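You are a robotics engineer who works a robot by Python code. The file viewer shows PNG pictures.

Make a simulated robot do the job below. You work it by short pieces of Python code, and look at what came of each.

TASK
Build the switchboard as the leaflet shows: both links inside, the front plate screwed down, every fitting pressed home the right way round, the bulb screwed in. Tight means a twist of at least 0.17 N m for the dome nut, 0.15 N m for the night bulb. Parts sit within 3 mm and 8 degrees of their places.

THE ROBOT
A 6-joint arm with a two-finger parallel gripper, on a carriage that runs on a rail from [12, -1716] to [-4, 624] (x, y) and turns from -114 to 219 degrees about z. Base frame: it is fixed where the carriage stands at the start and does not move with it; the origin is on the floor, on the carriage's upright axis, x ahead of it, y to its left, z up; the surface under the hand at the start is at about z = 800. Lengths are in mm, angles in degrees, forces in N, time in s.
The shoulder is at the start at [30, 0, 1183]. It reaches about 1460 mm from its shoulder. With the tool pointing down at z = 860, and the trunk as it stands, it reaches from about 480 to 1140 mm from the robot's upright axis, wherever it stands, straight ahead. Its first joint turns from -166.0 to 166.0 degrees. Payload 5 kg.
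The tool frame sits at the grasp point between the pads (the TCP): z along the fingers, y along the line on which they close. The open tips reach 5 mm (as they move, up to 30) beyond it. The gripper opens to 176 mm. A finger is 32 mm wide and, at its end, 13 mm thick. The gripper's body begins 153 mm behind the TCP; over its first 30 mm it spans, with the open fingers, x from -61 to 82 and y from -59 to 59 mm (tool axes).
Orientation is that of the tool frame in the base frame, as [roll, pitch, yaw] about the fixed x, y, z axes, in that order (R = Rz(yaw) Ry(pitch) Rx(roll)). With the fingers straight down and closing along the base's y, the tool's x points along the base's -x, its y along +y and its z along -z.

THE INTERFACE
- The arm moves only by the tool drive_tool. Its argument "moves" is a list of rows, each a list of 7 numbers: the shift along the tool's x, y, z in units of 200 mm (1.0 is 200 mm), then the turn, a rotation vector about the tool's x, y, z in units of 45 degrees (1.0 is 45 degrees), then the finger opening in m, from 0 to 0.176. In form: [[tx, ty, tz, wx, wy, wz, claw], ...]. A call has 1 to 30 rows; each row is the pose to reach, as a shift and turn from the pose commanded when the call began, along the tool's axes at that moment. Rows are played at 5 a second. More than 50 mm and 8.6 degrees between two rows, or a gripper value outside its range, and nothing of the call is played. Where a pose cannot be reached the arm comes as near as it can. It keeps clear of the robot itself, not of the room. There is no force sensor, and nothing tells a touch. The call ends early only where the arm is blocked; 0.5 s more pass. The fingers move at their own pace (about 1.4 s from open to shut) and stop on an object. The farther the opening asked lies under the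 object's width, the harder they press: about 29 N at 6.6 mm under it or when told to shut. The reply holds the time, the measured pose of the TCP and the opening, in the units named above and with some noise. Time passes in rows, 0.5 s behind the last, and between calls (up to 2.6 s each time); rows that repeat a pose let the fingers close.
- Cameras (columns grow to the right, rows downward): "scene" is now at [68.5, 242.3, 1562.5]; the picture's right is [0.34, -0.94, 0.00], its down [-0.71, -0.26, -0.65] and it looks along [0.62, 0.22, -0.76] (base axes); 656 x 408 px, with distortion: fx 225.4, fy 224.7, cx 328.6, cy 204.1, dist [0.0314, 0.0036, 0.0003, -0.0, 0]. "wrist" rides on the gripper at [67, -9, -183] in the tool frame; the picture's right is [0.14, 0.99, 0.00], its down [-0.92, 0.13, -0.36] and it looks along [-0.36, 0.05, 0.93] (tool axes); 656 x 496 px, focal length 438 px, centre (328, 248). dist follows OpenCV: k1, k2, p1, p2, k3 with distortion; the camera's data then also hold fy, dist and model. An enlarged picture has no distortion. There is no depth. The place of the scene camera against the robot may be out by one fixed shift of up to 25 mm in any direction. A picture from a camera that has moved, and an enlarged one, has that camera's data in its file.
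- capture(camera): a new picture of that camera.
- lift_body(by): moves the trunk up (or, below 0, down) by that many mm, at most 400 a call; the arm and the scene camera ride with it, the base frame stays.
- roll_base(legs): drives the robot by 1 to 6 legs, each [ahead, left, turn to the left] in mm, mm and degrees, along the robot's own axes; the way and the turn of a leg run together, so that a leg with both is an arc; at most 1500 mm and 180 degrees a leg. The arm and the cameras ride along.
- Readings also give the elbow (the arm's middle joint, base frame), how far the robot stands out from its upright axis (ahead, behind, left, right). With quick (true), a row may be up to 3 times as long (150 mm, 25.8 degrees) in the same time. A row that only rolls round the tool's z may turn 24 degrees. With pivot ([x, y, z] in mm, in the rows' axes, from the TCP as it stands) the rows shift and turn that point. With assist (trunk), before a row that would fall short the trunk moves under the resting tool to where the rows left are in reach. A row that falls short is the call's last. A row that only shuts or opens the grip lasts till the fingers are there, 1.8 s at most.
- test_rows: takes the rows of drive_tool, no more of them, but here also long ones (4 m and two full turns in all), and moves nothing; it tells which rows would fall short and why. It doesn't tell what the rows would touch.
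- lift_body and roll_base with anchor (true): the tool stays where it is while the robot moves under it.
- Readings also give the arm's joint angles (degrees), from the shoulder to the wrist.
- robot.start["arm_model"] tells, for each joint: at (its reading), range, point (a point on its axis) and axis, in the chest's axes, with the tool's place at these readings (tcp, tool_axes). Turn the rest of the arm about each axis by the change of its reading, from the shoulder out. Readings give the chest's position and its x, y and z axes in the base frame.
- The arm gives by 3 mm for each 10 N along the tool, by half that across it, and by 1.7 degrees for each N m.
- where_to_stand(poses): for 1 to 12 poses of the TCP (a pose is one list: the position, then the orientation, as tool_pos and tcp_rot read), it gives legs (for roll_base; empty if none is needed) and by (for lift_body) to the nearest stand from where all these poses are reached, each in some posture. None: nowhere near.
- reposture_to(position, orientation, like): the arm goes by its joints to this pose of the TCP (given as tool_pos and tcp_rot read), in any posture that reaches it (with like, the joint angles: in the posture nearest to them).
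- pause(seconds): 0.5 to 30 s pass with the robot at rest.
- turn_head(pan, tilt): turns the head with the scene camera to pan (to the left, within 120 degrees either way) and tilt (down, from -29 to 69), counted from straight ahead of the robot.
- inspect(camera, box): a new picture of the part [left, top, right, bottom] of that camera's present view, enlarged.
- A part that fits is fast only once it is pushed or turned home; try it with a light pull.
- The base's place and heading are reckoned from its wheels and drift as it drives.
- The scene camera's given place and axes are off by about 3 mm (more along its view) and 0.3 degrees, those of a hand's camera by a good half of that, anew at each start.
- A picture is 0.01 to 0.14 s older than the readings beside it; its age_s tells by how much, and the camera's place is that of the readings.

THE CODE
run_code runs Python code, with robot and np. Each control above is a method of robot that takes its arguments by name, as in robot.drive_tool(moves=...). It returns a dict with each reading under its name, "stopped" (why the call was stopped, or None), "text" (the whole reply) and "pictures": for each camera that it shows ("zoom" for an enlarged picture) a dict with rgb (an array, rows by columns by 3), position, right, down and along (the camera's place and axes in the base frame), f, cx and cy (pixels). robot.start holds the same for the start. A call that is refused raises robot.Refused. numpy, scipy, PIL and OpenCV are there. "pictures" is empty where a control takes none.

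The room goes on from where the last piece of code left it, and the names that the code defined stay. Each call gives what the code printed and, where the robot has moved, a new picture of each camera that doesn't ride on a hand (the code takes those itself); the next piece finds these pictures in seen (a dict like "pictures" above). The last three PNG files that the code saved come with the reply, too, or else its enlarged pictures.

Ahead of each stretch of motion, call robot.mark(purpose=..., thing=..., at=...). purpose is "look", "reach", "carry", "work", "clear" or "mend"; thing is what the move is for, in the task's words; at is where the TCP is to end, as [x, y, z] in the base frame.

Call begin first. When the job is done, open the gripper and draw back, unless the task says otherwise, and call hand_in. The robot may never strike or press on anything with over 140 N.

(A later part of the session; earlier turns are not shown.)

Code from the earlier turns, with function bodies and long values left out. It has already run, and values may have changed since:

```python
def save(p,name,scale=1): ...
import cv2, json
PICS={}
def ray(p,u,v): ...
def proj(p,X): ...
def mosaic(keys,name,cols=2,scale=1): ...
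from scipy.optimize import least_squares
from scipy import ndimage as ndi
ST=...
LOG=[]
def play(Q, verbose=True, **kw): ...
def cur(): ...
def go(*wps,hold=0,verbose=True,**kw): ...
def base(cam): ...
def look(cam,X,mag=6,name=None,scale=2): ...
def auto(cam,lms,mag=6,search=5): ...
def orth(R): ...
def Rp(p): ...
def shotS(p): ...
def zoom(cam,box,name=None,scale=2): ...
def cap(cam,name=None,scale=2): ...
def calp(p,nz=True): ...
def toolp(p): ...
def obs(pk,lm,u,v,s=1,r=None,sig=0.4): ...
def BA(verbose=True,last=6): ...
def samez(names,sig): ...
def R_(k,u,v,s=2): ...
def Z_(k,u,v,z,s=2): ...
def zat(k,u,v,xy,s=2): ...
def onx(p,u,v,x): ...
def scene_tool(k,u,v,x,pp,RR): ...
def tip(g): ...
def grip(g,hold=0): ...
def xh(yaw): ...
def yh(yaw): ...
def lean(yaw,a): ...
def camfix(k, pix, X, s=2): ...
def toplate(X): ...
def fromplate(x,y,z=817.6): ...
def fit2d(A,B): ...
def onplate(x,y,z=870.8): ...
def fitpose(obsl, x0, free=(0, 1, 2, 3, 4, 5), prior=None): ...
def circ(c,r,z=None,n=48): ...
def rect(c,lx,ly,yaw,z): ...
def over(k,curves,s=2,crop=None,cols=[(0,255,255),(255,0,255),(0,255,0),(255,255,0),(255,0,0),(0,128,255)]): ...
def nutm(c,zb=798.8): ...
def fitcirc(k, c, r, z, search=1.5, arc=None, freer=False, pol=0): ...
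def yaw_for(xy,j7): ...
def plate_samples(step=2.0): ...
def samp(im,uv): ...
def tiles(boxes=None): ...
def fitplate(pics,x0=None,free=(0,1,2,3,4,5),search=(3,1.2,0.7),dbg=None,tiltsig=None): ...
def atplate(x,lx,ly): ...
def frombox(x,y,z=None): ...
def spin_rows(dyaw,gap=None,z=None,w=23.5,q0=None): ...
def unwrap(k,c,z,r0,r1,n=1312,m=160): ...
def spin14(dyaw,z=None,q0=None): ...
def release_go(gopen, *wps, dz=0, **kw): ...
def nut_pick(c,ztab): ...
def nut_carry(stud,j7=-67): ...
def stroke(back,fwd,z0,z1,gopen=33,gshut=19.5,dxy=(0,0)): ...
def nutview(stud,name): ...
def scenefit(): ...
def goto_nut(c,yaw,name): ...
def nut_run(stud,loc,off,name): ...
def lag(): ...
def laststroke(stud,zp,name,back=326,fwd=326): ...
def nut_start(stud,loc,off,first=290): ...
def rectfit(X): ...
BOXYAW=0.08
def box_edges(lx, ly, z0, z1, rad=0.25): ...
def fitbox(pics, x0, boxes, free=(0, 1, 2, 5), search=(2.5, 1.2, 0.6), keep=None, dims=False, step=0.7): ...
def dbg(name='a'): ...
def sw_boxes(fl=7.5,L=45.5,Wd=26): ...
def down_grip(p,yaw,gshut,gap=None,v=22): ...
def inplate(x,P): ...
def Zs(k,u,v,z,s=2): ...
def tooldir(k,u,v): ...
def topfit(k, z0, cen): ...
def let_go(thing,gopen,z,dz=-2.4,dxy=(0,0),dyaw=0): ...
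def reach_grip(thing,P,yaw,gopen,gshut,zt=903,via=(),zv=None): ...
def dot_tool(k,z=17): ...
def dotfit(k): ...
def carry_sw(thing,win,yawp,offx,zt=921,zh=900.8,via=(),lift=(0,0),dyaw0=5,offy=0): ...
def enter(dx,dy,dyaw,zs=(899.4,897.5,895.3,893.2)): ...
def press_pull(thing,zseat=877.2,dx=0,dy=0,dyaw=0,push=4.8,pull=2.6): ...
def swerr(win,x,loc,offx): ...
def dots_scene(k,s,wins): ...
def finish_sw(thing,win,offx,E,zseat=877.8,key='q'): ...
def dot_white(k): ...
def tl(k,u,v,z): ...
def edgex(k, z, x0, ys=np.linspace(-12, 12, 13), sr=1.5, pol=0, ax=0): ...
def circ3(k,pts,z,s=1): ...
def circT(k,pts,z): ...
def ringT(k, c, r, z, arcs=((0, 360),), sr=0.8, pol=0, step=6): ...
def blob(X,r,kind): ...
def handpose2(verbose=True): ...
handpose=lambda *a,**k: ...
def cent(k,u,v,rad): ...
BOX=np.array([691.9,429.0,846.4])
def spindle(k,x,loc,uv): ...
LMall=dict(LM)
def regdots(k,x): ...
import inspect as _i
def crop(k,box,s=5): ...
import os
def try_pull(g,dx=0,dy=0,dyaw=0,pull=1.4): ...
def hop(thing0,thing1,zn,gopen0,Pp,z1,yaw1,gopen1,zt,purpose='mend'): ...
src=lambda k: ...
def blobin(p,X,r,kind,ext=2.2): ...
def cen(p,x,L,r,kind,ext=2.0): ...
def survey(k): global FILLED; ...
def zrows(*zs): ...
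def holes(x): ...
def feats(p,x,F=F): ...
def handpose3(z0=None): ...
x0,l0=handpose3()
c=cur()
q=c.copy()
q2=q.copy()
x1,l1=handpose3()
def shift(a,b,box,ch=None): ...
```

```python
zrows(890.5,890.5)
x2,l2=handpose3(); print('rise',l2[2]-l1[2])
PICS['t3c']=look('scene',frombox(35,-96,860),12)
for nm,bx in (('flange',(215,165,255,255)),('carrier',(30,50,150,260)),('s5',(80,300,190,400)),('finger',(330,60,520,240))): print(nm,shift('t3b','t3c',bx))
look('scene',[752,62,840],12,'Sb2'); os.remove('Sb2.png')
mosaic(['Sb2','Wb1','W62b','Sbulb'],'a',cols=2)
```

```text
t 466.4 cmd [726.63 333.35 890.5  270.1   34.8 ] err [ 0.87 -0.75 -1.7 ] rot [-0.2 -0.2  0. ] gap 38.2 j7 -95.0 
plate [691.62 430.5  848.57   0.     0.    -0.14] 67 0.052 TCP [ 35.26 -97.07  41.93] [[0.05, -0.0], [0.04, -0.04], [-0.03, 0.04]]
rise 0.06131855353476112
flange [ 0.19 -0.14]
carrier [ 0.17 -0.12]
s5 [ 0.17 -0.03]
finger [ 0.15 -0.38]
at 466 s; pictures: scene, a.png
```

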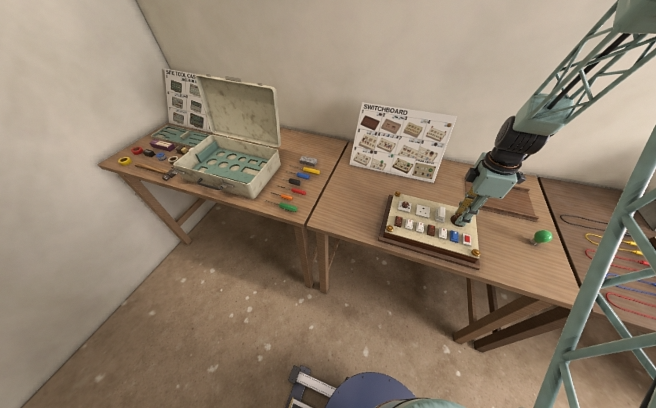

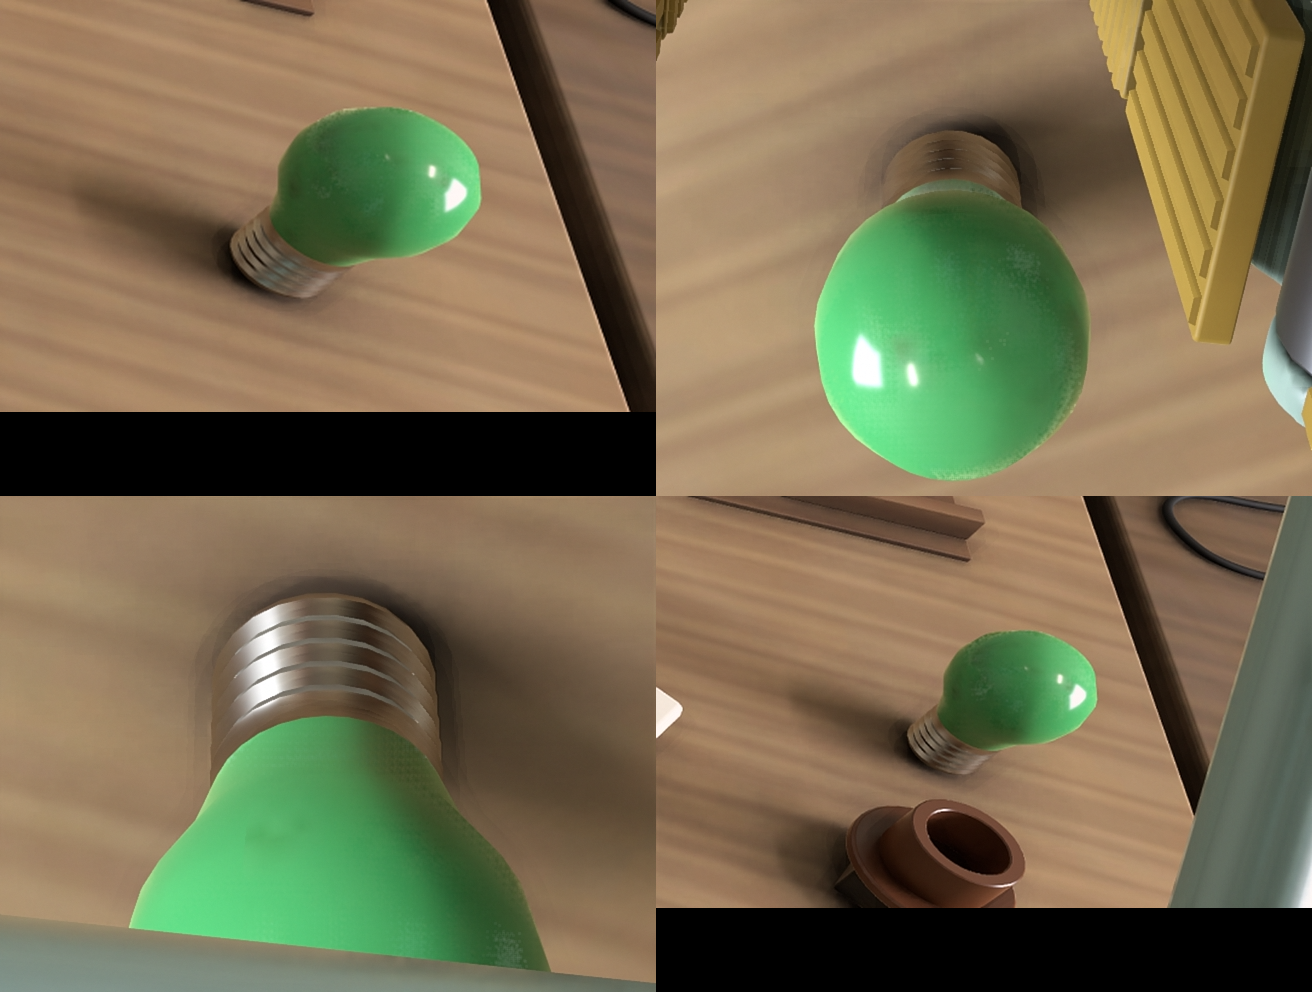

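```python
def gcontour(k):
    im=np.asarray(PICS[k]['rgb'] if isinstance(k,str) else k['rgb']).astype(np.float32); g=(im[...,1]-im[...,0])/(im.sum(2)+10); b=(im[...,1]-im[...,2])/(im.sum(2)+10)
    m=(g>-0.02)&(b>0.075); m=ndi.binary_opening(m,iterations=2); lab,n=ndi.label(m); j=1+np.argmax(ndi.sum(m&(g>0.15),lab,range(1,n+1))); m=ndi.binary_fill_holes(lab==j)
    C=max(cv2.findContours(m.astype(np.uint8),cv2.RETR_EXTERNAL,cv2.CHAIN_APPROX_NONE)[0],key=len)[:,0].astype(float); H,W=m.shape
    return C[(C[:,0]>2)&(C[:,0]<W-3)&(C[:,1]>2)&(C[:,1]<H-3)]
def rays(k,C):
    q=calp(PICS[k]); D=np.array([ray(q,u,v)[1] for u,v in C]); return q['position'],D/np.linalg.norm(D,axis=1)[:,None]
RS={}
for k,sel in (('Wb1',lambda C:C[:,1]>235),('Sb2',lambda C:(C[:,0]>300)&~((C[:,1]>230)&(C[:,0]<400))),('Sbulb',lambda C:(C[:,0]>300)&~((C[:,1]>220)&(C[:,0]<385)))):
    C=gcontour(k); C=C[sel(C)][::4]; RS[k]=rays(k,C)
def fs(a,keys): return np.concatenate([np.linalg.norm(np.cross(a[:3]-RS[k][0],RS[k][1]),axis=1)-a[3] for k in keys])
for keys in (['Wb1','Sb2'],['Wb1','Sbulb'],['Wb1','Sb2','Sbulb']):
    f=least_squares(fs,[752,62,850,22.5],args=(keys,),loss='soft_l1',f_scale=0.2); print(keys,f.x,np.median(np.abs(f.fun)))
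print('cap bottom W62b',circ3('W62b',[(213,172),(240,128),(283,104),(328,97),(372,103),(413,128),(436,168)],798.3))
print('cap bottom Wb1',circ3('Wb1',[(232,170),(252,143),(297,129),(340,143),(362,172)],798.3))
print(PICS['W62b']['position'],PICS['Wb1']['position'])
```

```text
['Wb1', 'Sb2'] [756.65  53.97 849.38  22.3 ] 0.16649084459608332
['Wb1', 'Sbulb'] [756.57  54.   849.5   22.29] 0.1564632214433761
['Wb1', 'Sb2', 'Sbulb'] [756.65  53.99 849.47  22.29] 0.18488187727366778
cap bottom W62b (array([758.91,  54.83]), np.float64(13.344191407371866))
cap bottom Wb1 (array([759.17,  53.37]), np.float64(13.114549397994661))
[ 546.8  -26.5 1043.1] [ 616.6  107.5 1064.9]
at 466 s; pictures: none, as the robot has not moved
```

```python
c=cur(); B=np.array([756.7,54.0,865.5])
robot.mark(purpose='clear',thing='lamp holder',at=[float(c[0]),float(c[1]),915.])
q=c.copy(); q[2]=889.2; q2=q.copy(); q2[4]=46
play([q,q2])
robot.mark(purpose='reach',thing='night bulb',at=[float(a) for a in B])
go([c[0],c[1],920,c[3],50],[B[0],B[1],920,300,59],[*B,300,59],blend=20,v=42,ramp=2.5)
look('wrist',[B[0],B[1],845],3.6,'bu0'); look('scene',[756,54,845],12,'bu0s')
def sphT(k,sel=None,r=22.3):
    p=PICS[k]; q=toolp(p); C=gcontour(k)[::3]
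    if sel is not None: C=C[sel(C)]
    D=np.array([ray(q,u,v)[1] for u,v in C]); D/=np.linalg.norm(D,axis=1)[:,None]; o=q['position']
    f=least_squares(lambda a:np.linalg.norm(np.cross(a-o,D),axis=1)-r,[0,0,16.],loss='cauchy',f_scale=0.2); return f.x,round(float(np.median(np.abs(f.fun))),3)
print(sphT('bu0'))
```

```text
t 468.0 cmd [726.63 333.35 889.2  270.1   46.  ] err [-0.53 -0.55  1.8 ] rot [-0.2 -0.2  0. ] gap 45.6 j7 -94.8 
t 470.7 cmd [756.7  54.  865.5 300.   59. ] err [0.8 0.1 2.8] rot [-0.04 -0.14 -0.1 ] gap 58.4 j7 -145.1 
(array([-0.12, -0.43, 17.86]), 0.081)
at 471 s; pictures: scene, bu0.png, bu0s.png
```

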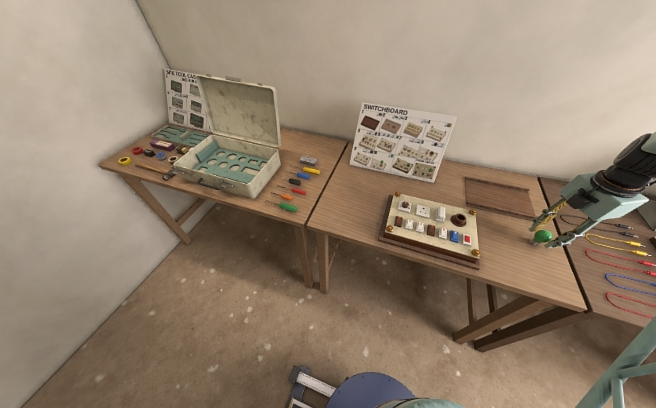

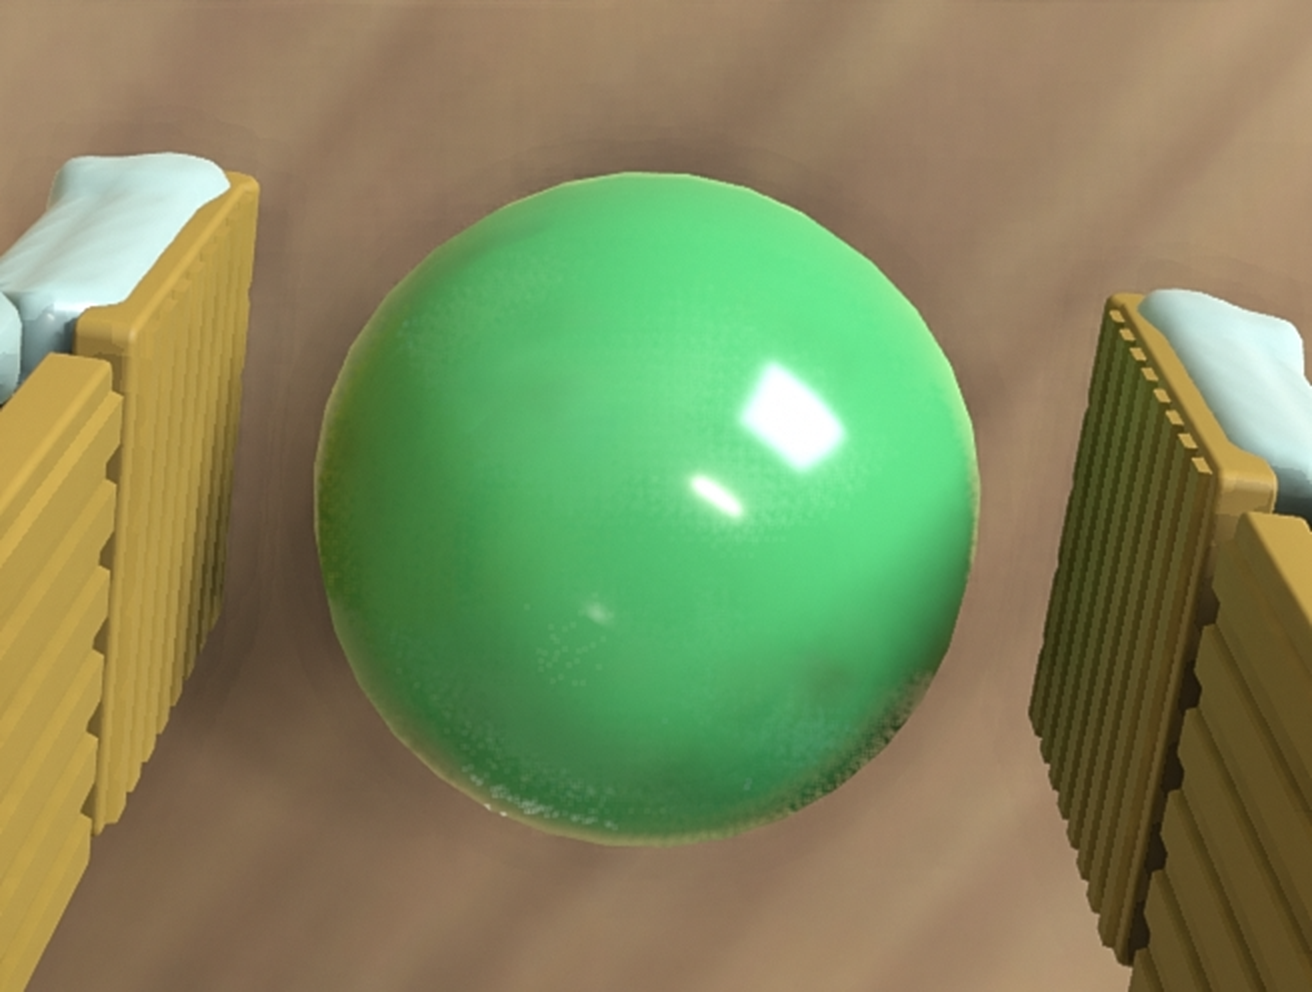

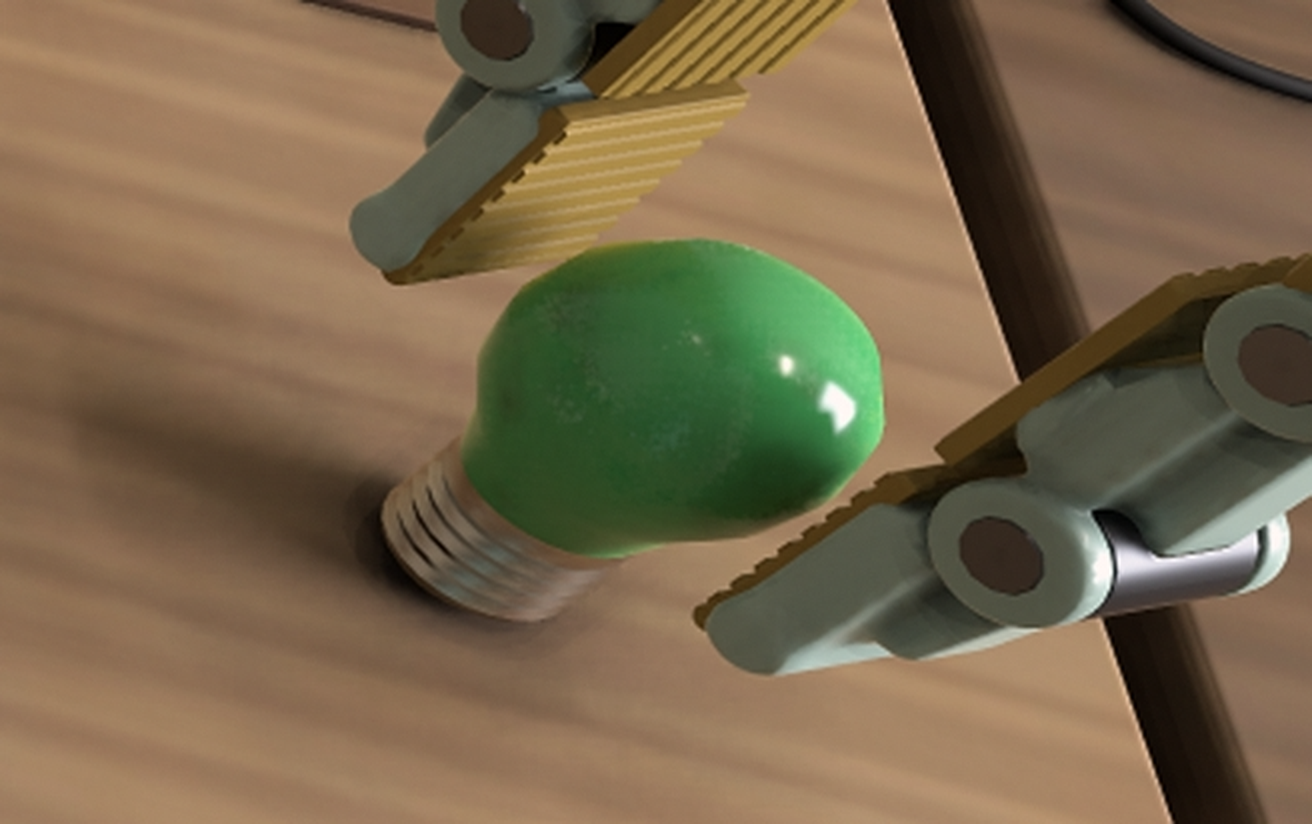

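```python
c=cur(); c[:2]+=-0.3*yh(300)[:2]; q=c.copy(); q[4]=41.3
play([c,q]); print(LOG[-1]['gap'])
H=np.array([726.8,333.3])
robot.mark(purpose='carry',thing='night bulb',at=[float(H[0]),float(H[1]),944.])
go([c[0],c[1],958,304,41.3],[H[0],H[1],958,335,41.3],[H[0],H[1],944,335,41.3],blend=36,v=40,ramp=3)
look('wrist',ST['p']+[0,0,-30],3.6,'bu1'); look('scene',[H[0],H[1],890],12,'bu1s'); save(base('wrist'),'c.png',2)
print(sphT('bu1'))
```

```text
t 472.5 cmd [756.96  54.15 865.5  300.    41.3 ] err [1.04 0.25 2.5 ] rot [-0.04 -0.14 -0.1 ] gap 42.9 j7 -145.0 
42.9
t 475.5 cmd [726.8 333.3 944.  335.   41.3] err [-1.2 -0.9  0.2] rot [ 0.  -0.  -0.1] gap 42.9 j7 -159.7 
(array([-0.18,  0.13, 19.29]), 0.247)
at 475 s; pictures: scene, bu1.png, bu1s.png, c.png
```

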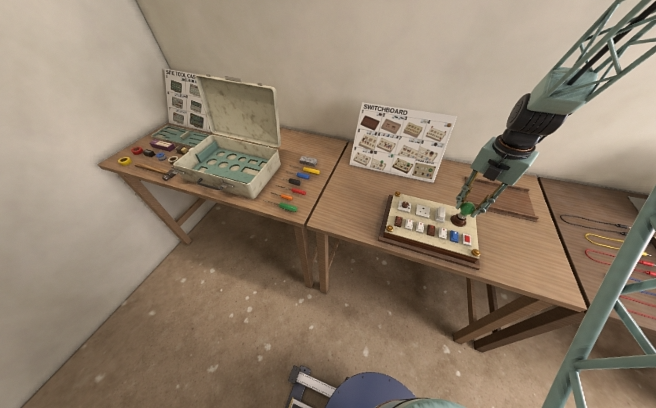

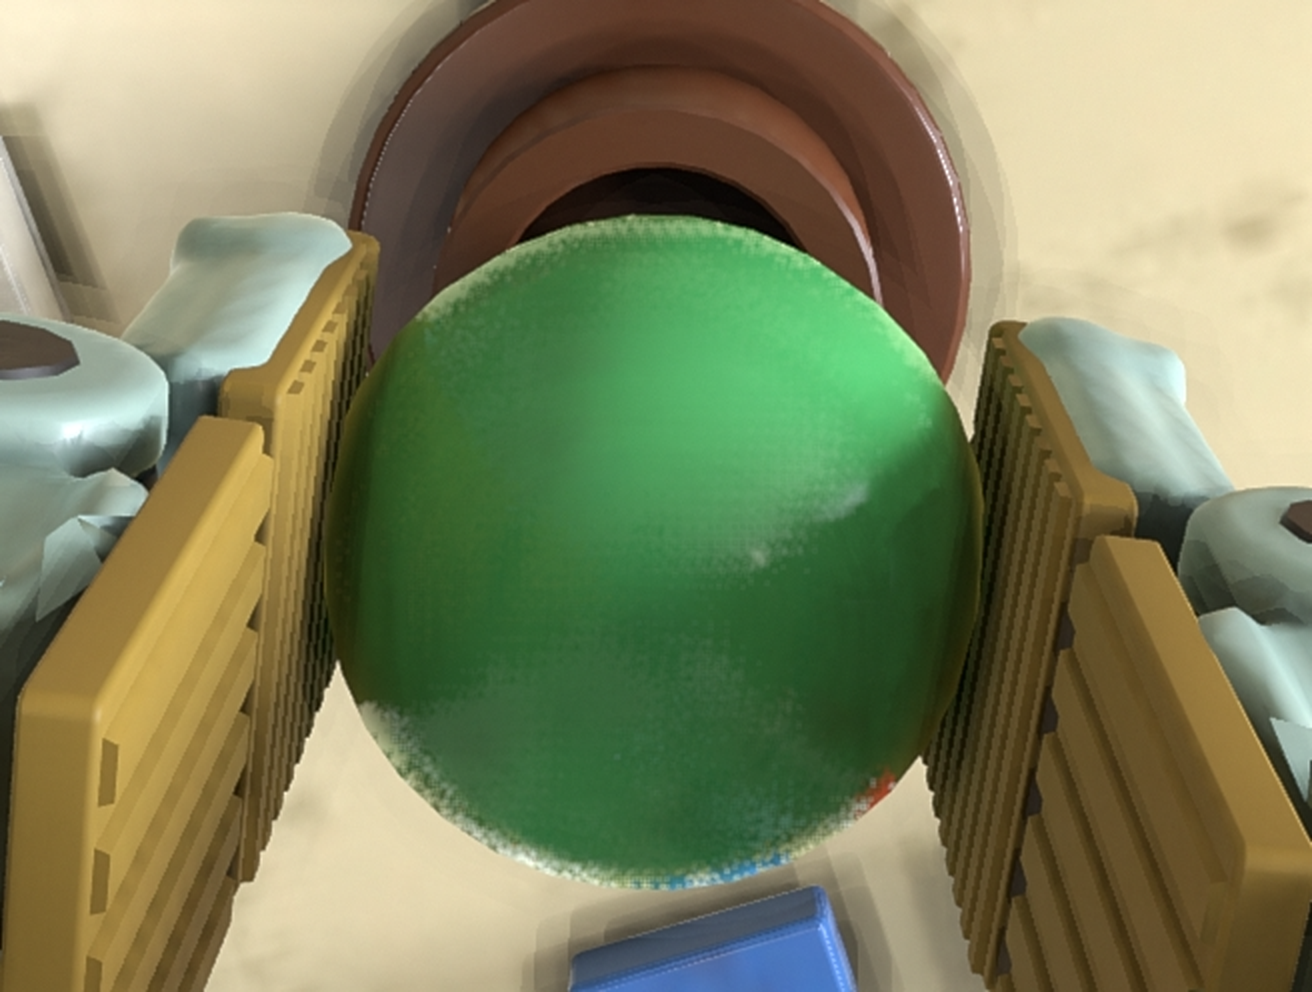

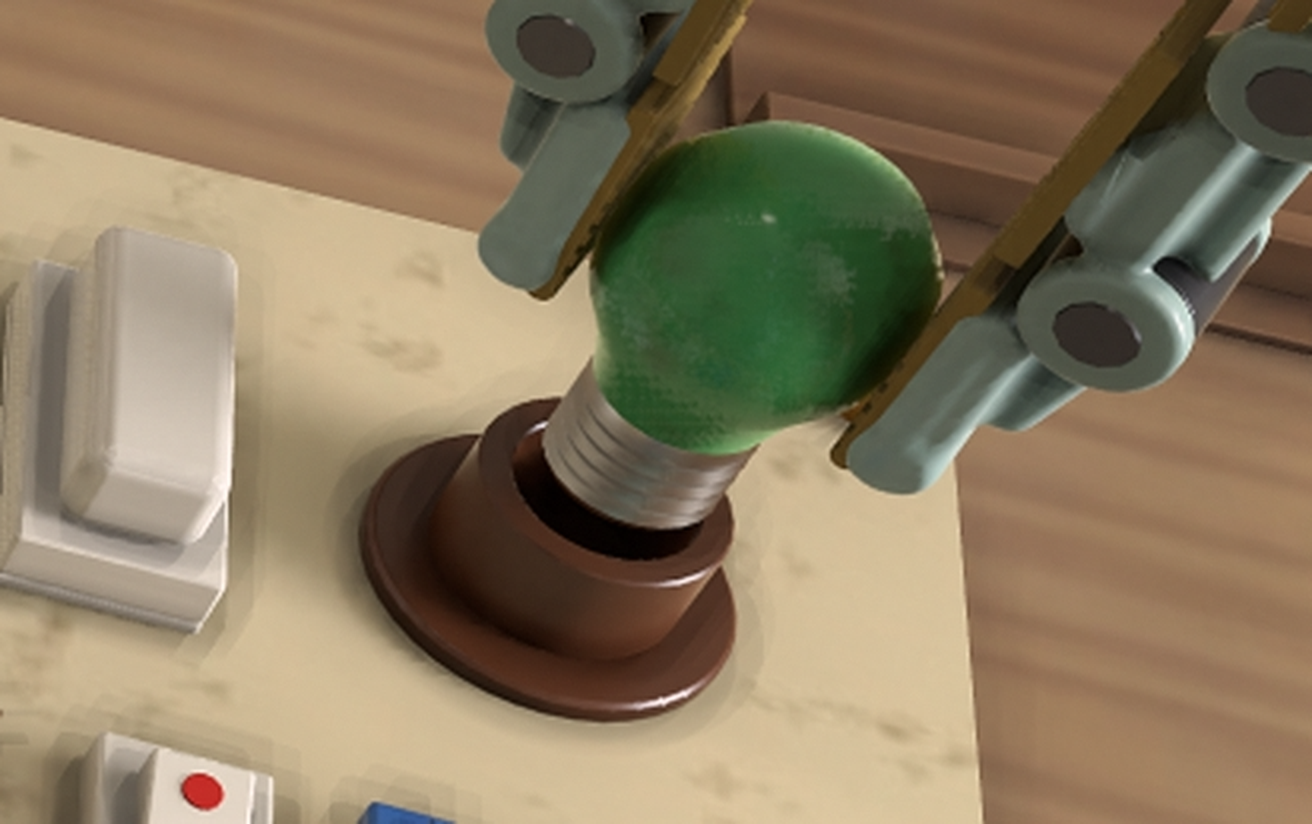

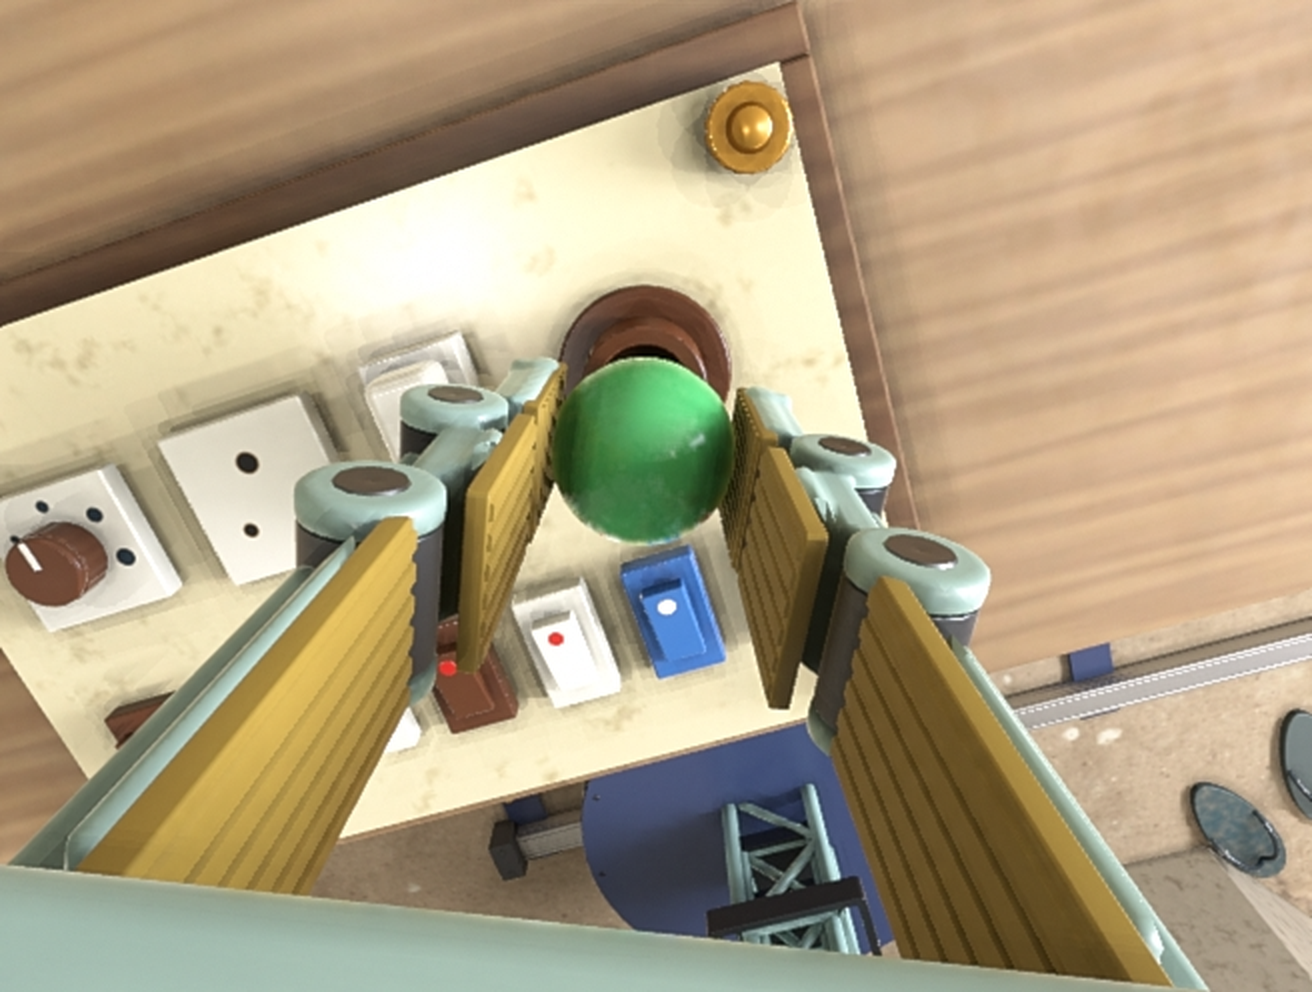

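```python
LM={k:LMall[k] for k in ('s4','s5','s6')}
x,l=handpose2()
look('wrist',frombox(35,-96,866),5,'bh'); os.remove('bh.png')
print('rim outer',ringT('bh',(0,0),18.4,l[2]-25,arcs=((-75,75),),sr=1.0,step=4))
print('flange',ringT('bh',(0,0),28,l[2]-4,arcs=((-80,80),),sr=1.2,step=4))
print('bore',ringT('bh',(0,0),14,l[2]-25,arcs=((-40,40),),sr=1.2,step=3))
# scene: circles
def ringW(k,c,r,z,arcs,sr=1.5,step=4,fixr=True):
    p=PICS[k]; q=calp(p); im=np.asarray(p['rgb']).astype(np.float32); c=np.array(c,float)
    for s_ in (sr,sr/2+0.15):
        o=np.arange(-s_-0.3,s_+0.3,0.05); P=[]
        for a0,a1 in arcs:
            for a in np.radians(np.arange(a0,a1,step)):
                d=np.array([np.cos(a),np.sin(a)]); L=np.c_[c+np.outer(r+o,d),np.full(len(o),z)]
                G=ndi.gaussian_filter1d(np.sqrt(samp(im,proj(q,L)[None])[0]+1),3,axis=0,order=1); g=np.linalg.norm(G,axis=1); P.append(L[6+np.argmax(g[6:-6]),:2])
        P=np.array(P); f=least_squares(lambda a:np.linalg.norm(P-a[:2],axis=1)-(r if fixr else a[2]),[*c,r],loss='cauchy',f_scale=0.12); c=f.x[:2]; r=f.x[2]
    return c,round(r,2),round(float(np.median(np.abs(f.fun))),3)
print('holder bore',circ3('bu1s',[(514,470),(530,510),(570,543),(620,560),(665,557),(695,537)],871.4,2))
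print('holder out',circ3('bu1s',[(480,445),(485,495),(525,548),(590,580),(660,586),(715,565),(733,520)],871.4,2))
for z in (876,878): print('cap',z,circ3('bu1s',[(543,437),(550,470),(580,502),(620,522),(660,528),(700,520)],z,2))
C=gcontour('bu1s'); C=C[(C[:,1]<190)][::3]; o,D=rays('bu1s',C)
f=least_squares(lambda a:np.linalg.norm(np.cross(np.array([a[0],a[1],944-18.5])-o,D),axis=1)-22.3,[727,333],loss='cauchy',f_scale=0.2); print('globe',f.x,np.median(np.abs(f.fun)))
# on table, for reference
for z in (800,802): print('cap on table',z,circ3('bu0s',[(382,518),(392,555),(425,587),(470,610),(515,621),(545,618)],z,2))
im=over('bu1s',[circ([726.8,333.3],18.6,871.4),circ([726.8,333.3],13.8,871.4),circ([726.8,333.3],13.2,877)],s=3) if False else None
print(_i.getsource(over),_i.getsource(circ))
```

```text
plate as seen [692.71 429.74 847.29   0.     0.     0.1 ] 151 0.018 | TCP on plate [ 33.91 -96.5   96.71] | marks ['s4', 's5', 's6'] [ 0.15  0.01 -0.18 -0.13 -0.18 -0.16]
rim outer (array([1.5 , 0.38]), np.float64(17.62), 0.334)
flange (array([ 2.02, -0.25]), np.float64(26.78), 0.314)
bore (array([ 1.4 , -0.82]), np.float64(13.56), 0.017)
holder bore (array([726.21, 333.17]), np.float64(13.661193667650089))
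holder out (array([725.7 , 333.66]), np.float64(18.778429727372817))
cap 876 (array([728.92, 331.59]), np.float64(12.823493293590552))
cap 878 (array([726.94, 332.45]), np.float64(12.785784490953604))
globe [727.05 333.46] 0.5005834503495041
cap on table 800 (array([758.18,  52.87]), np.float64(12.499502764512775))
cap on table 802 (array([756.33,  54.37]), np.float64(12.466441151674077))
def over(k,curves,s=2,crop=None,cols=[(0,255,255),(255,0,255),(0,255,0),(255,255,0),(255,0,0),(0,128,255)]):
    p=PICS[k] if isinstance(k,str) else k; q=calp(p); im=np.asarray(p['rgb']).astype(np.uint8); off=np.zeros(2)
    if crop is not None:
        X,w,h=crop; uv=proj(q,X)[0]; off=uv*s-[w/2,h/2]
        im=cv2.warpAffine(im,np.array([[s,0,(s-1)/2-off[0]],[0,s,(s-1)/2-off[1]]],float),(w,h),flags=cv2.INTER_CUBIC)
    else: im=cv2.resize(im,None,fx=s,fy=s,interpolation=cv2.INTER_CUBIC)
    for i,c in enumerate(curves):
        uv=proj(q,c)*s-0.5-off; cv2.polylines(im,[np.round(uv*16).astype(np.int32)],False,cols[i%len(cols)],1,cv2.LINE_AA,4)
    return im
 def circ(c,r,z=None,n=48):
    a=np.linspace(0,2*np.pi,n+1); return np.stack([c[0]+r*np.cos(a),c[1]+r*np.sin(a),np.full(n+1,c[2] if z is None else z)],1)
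at 475 s; pictures: 1801_zoom.png, 1802_zoom.png, 1803_zoom.png
```

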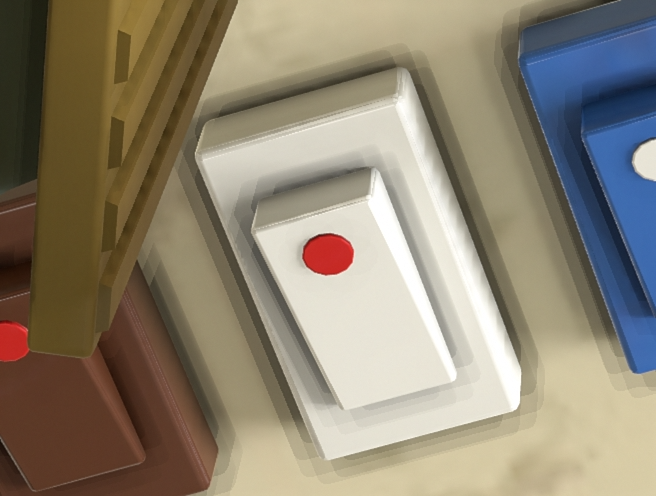

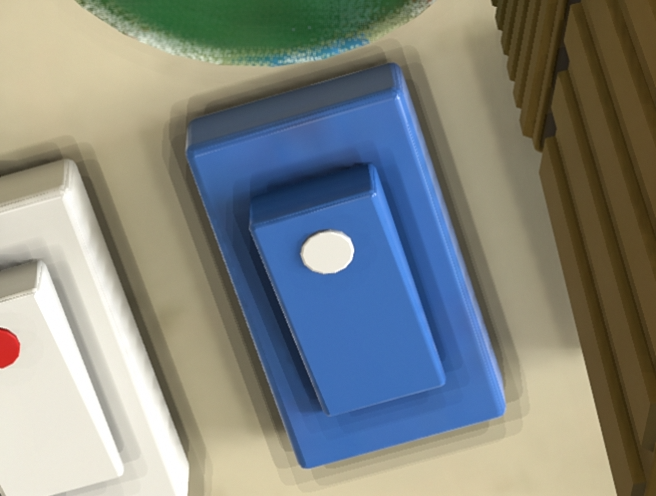

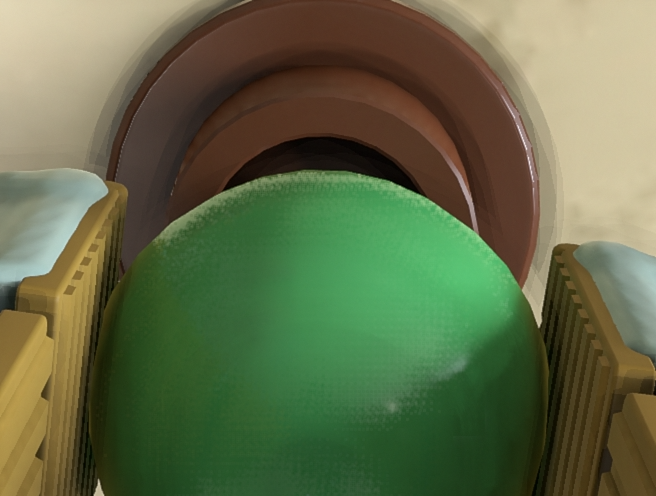

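```python
c=cur(); c[0]+=1.0; c[1]+=0.45
robot.mark(purpose='carry',thing='night bulb',at=[float(c[0]),float(c[1]),932.])
play([[c[0],c[1],z,c[3],c[4]] for z in (942.5,940,937,934.2,932)])
x,l=handpose2()
look('wrist',ST['p']+[0,0,-30],3.6,'bu2'); look('scene',[H[0],H[1],890],12,'bu2s'); print(sphT('bu2'))
```

```text
t 476.7 cmd [727.8  333.75 932.   335.    41.3 ] err [ 0.6  -0.55  1.3 ] rot [-0.04 -0.09 -0.1 ] gap 42.9 j7 -159.7 
plate as seen [691.77 429.58 846.57   0.     0.     0.13] 161 0.02 | TCP on plate [ 35.82 -95.91  85.43] | marks ['s4', 's5', 's6'] [ 0.08 -0.08 -0.23 -0.07 -0.2  -0.12]
(array([-0.41,  0.11, 19.81]), 0.223)
at 477 s; pictures: scene, bu2.png, bu2s.png
```

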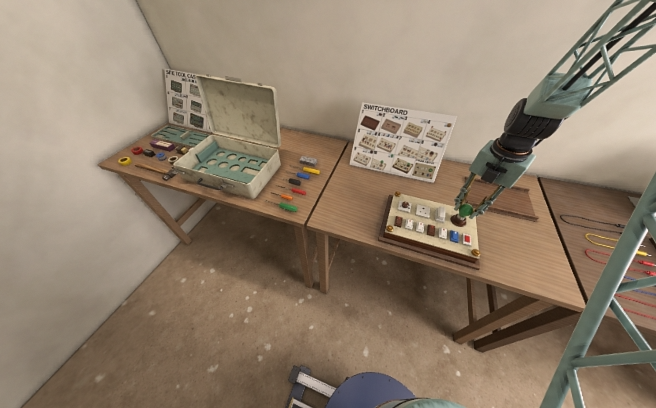

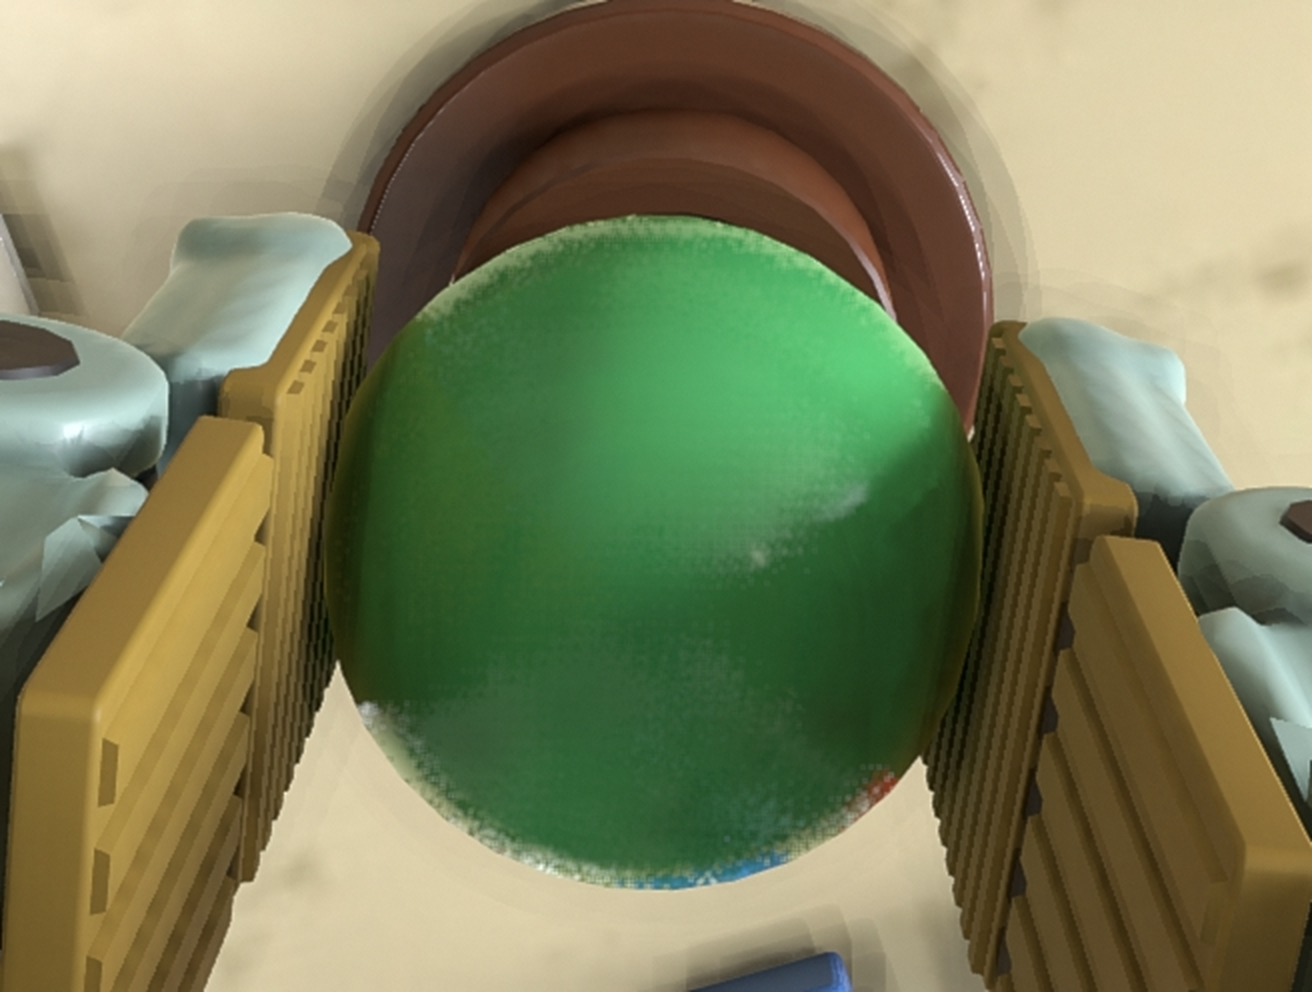

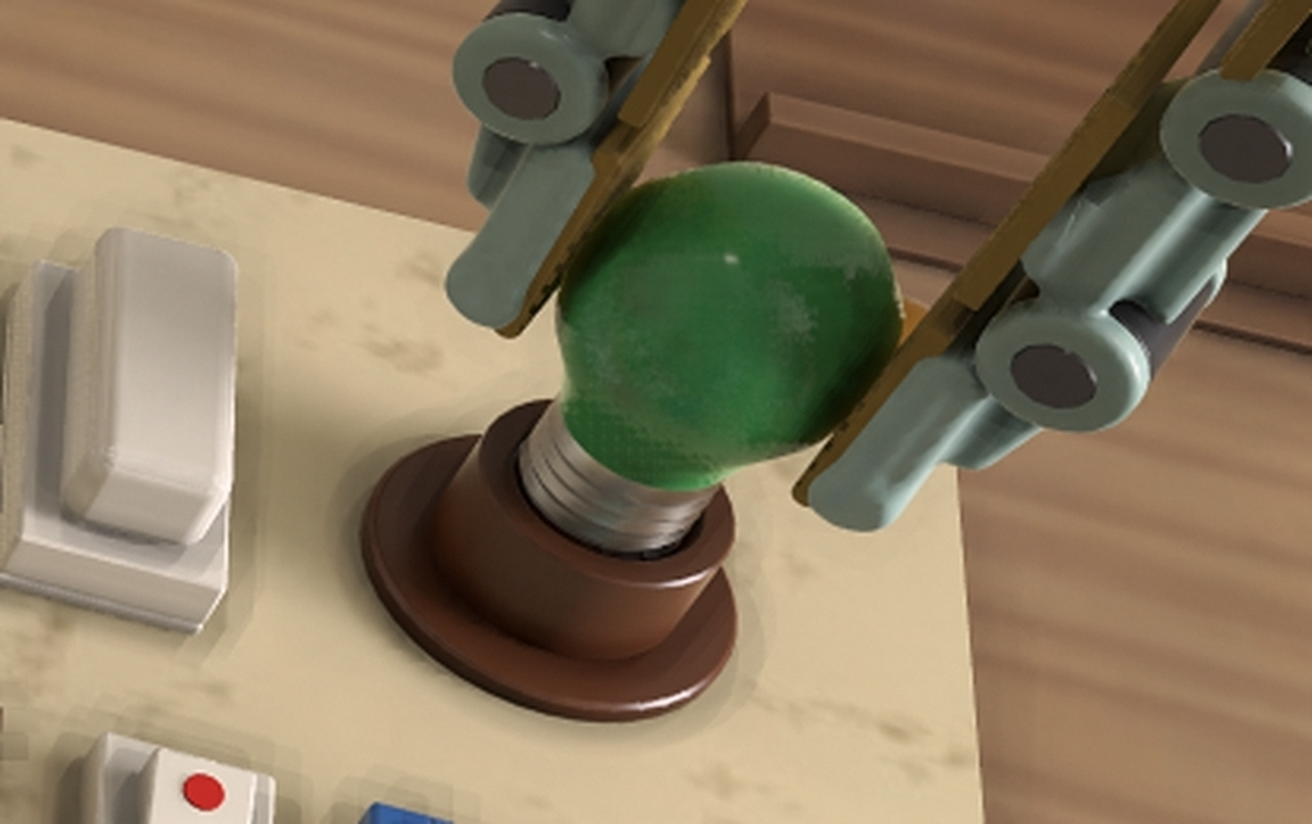

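```python
c=cur(); c[0]-=0.6; c[1]-=0.1
robot.mark(purpose='work',thing='night bulb',at=[float(c[0]),float(c[1]),928.])
play([[c[0],c[1],z,c[3],c[4]] for z in (930.5,928.8,928)])
x,l=handpose2()
look('wrist',ST['p']+[0,0,-30],3.6,'bu3'); look('scene',[H[0],H[1],890],12,'bu3s'); print(sphT('bu3'),shift('bu2','bu3',(200,380,460,460)))
os.remove('bu3.png')
```

```text
t 477.4 cmd [727.2  333.65 928.   335.    41.3 ] err [ 1.3  -0.05  3.  ] rot [-0.04 -0.09 -0.1 ] gap 42.9 j7 -159.6 
plate as seen [691.48 429.87 845.46   0.     0.     0.18] 142 0.015 | TCP on plate [ 35.41 -96.33  82.54] | marks ['s4', 's5', 's6'] [ 0.07 -0.07 -0.23 -0.08 -0.19 -0.15]
(array([-0.02,  0.13, 18.83]), 0.229) [-0.01 -1.69]
at 477 s; pictures: scene, bu3s.png
```

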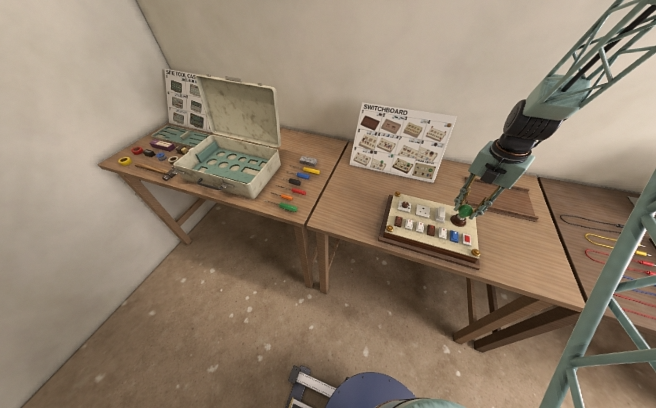

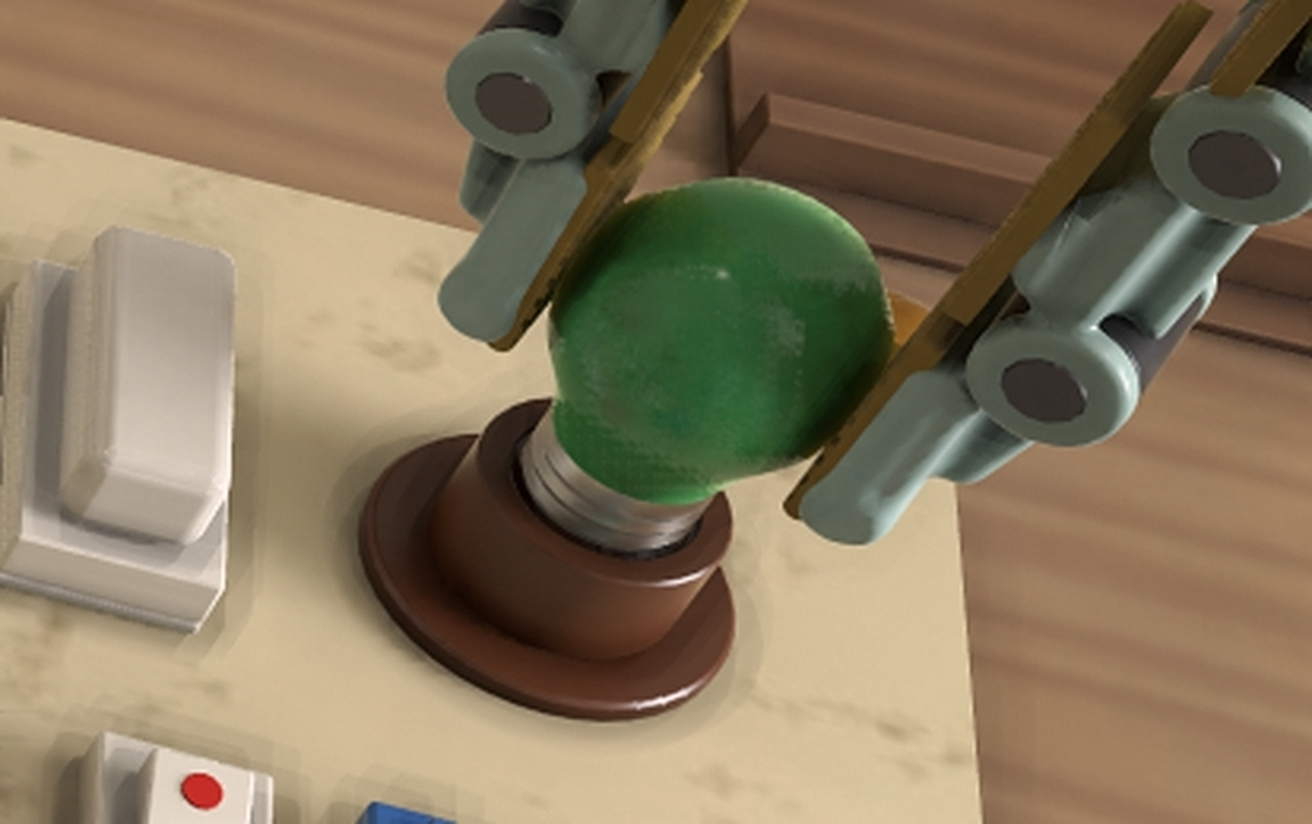

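```python
q=cur(); q[0]-=0.3; q[1]+=0.2; q[2]=927.8
robot.mark(purpose='work',thing='night bulb',at=[float(q[0]),float(q[1]),924.8])
play(spin14(-320,924.8,q))
def globe(k):
    C=gcontour(k); return C
try: x,l=handpose2()
except Exception as ex: print(ex)
look('wrist',ST['p']+[0,0,-30],3.6,'bu4'); look('scene',[H[0],H[1],890],12,'bu4s'); print(sphT('bu4'))
save(base('wrist'),'c.png',2)
```

```text
t 481.5 cmd [726.9  333.85 924.8   15.    41.3 ] err [-0.5  -0.25  2.3 ] rot [-0.22  0.05 -0.1 ] gap 42.9 j7 160.6 
plate as seen [691.58 429.72 846.03   0.     0.     0.26] 92 0.032 | TCP on plate [ 34.88 -96.03  78.77] | marks ['s4', 's6'] [ 0.03 -0.03 -0.31 -0.54]
(array([ 0.55,  0.26, 16.48]), 0.302)
at 482 s; pictures: scene, bu4.png, bu4s.png, c.png
```

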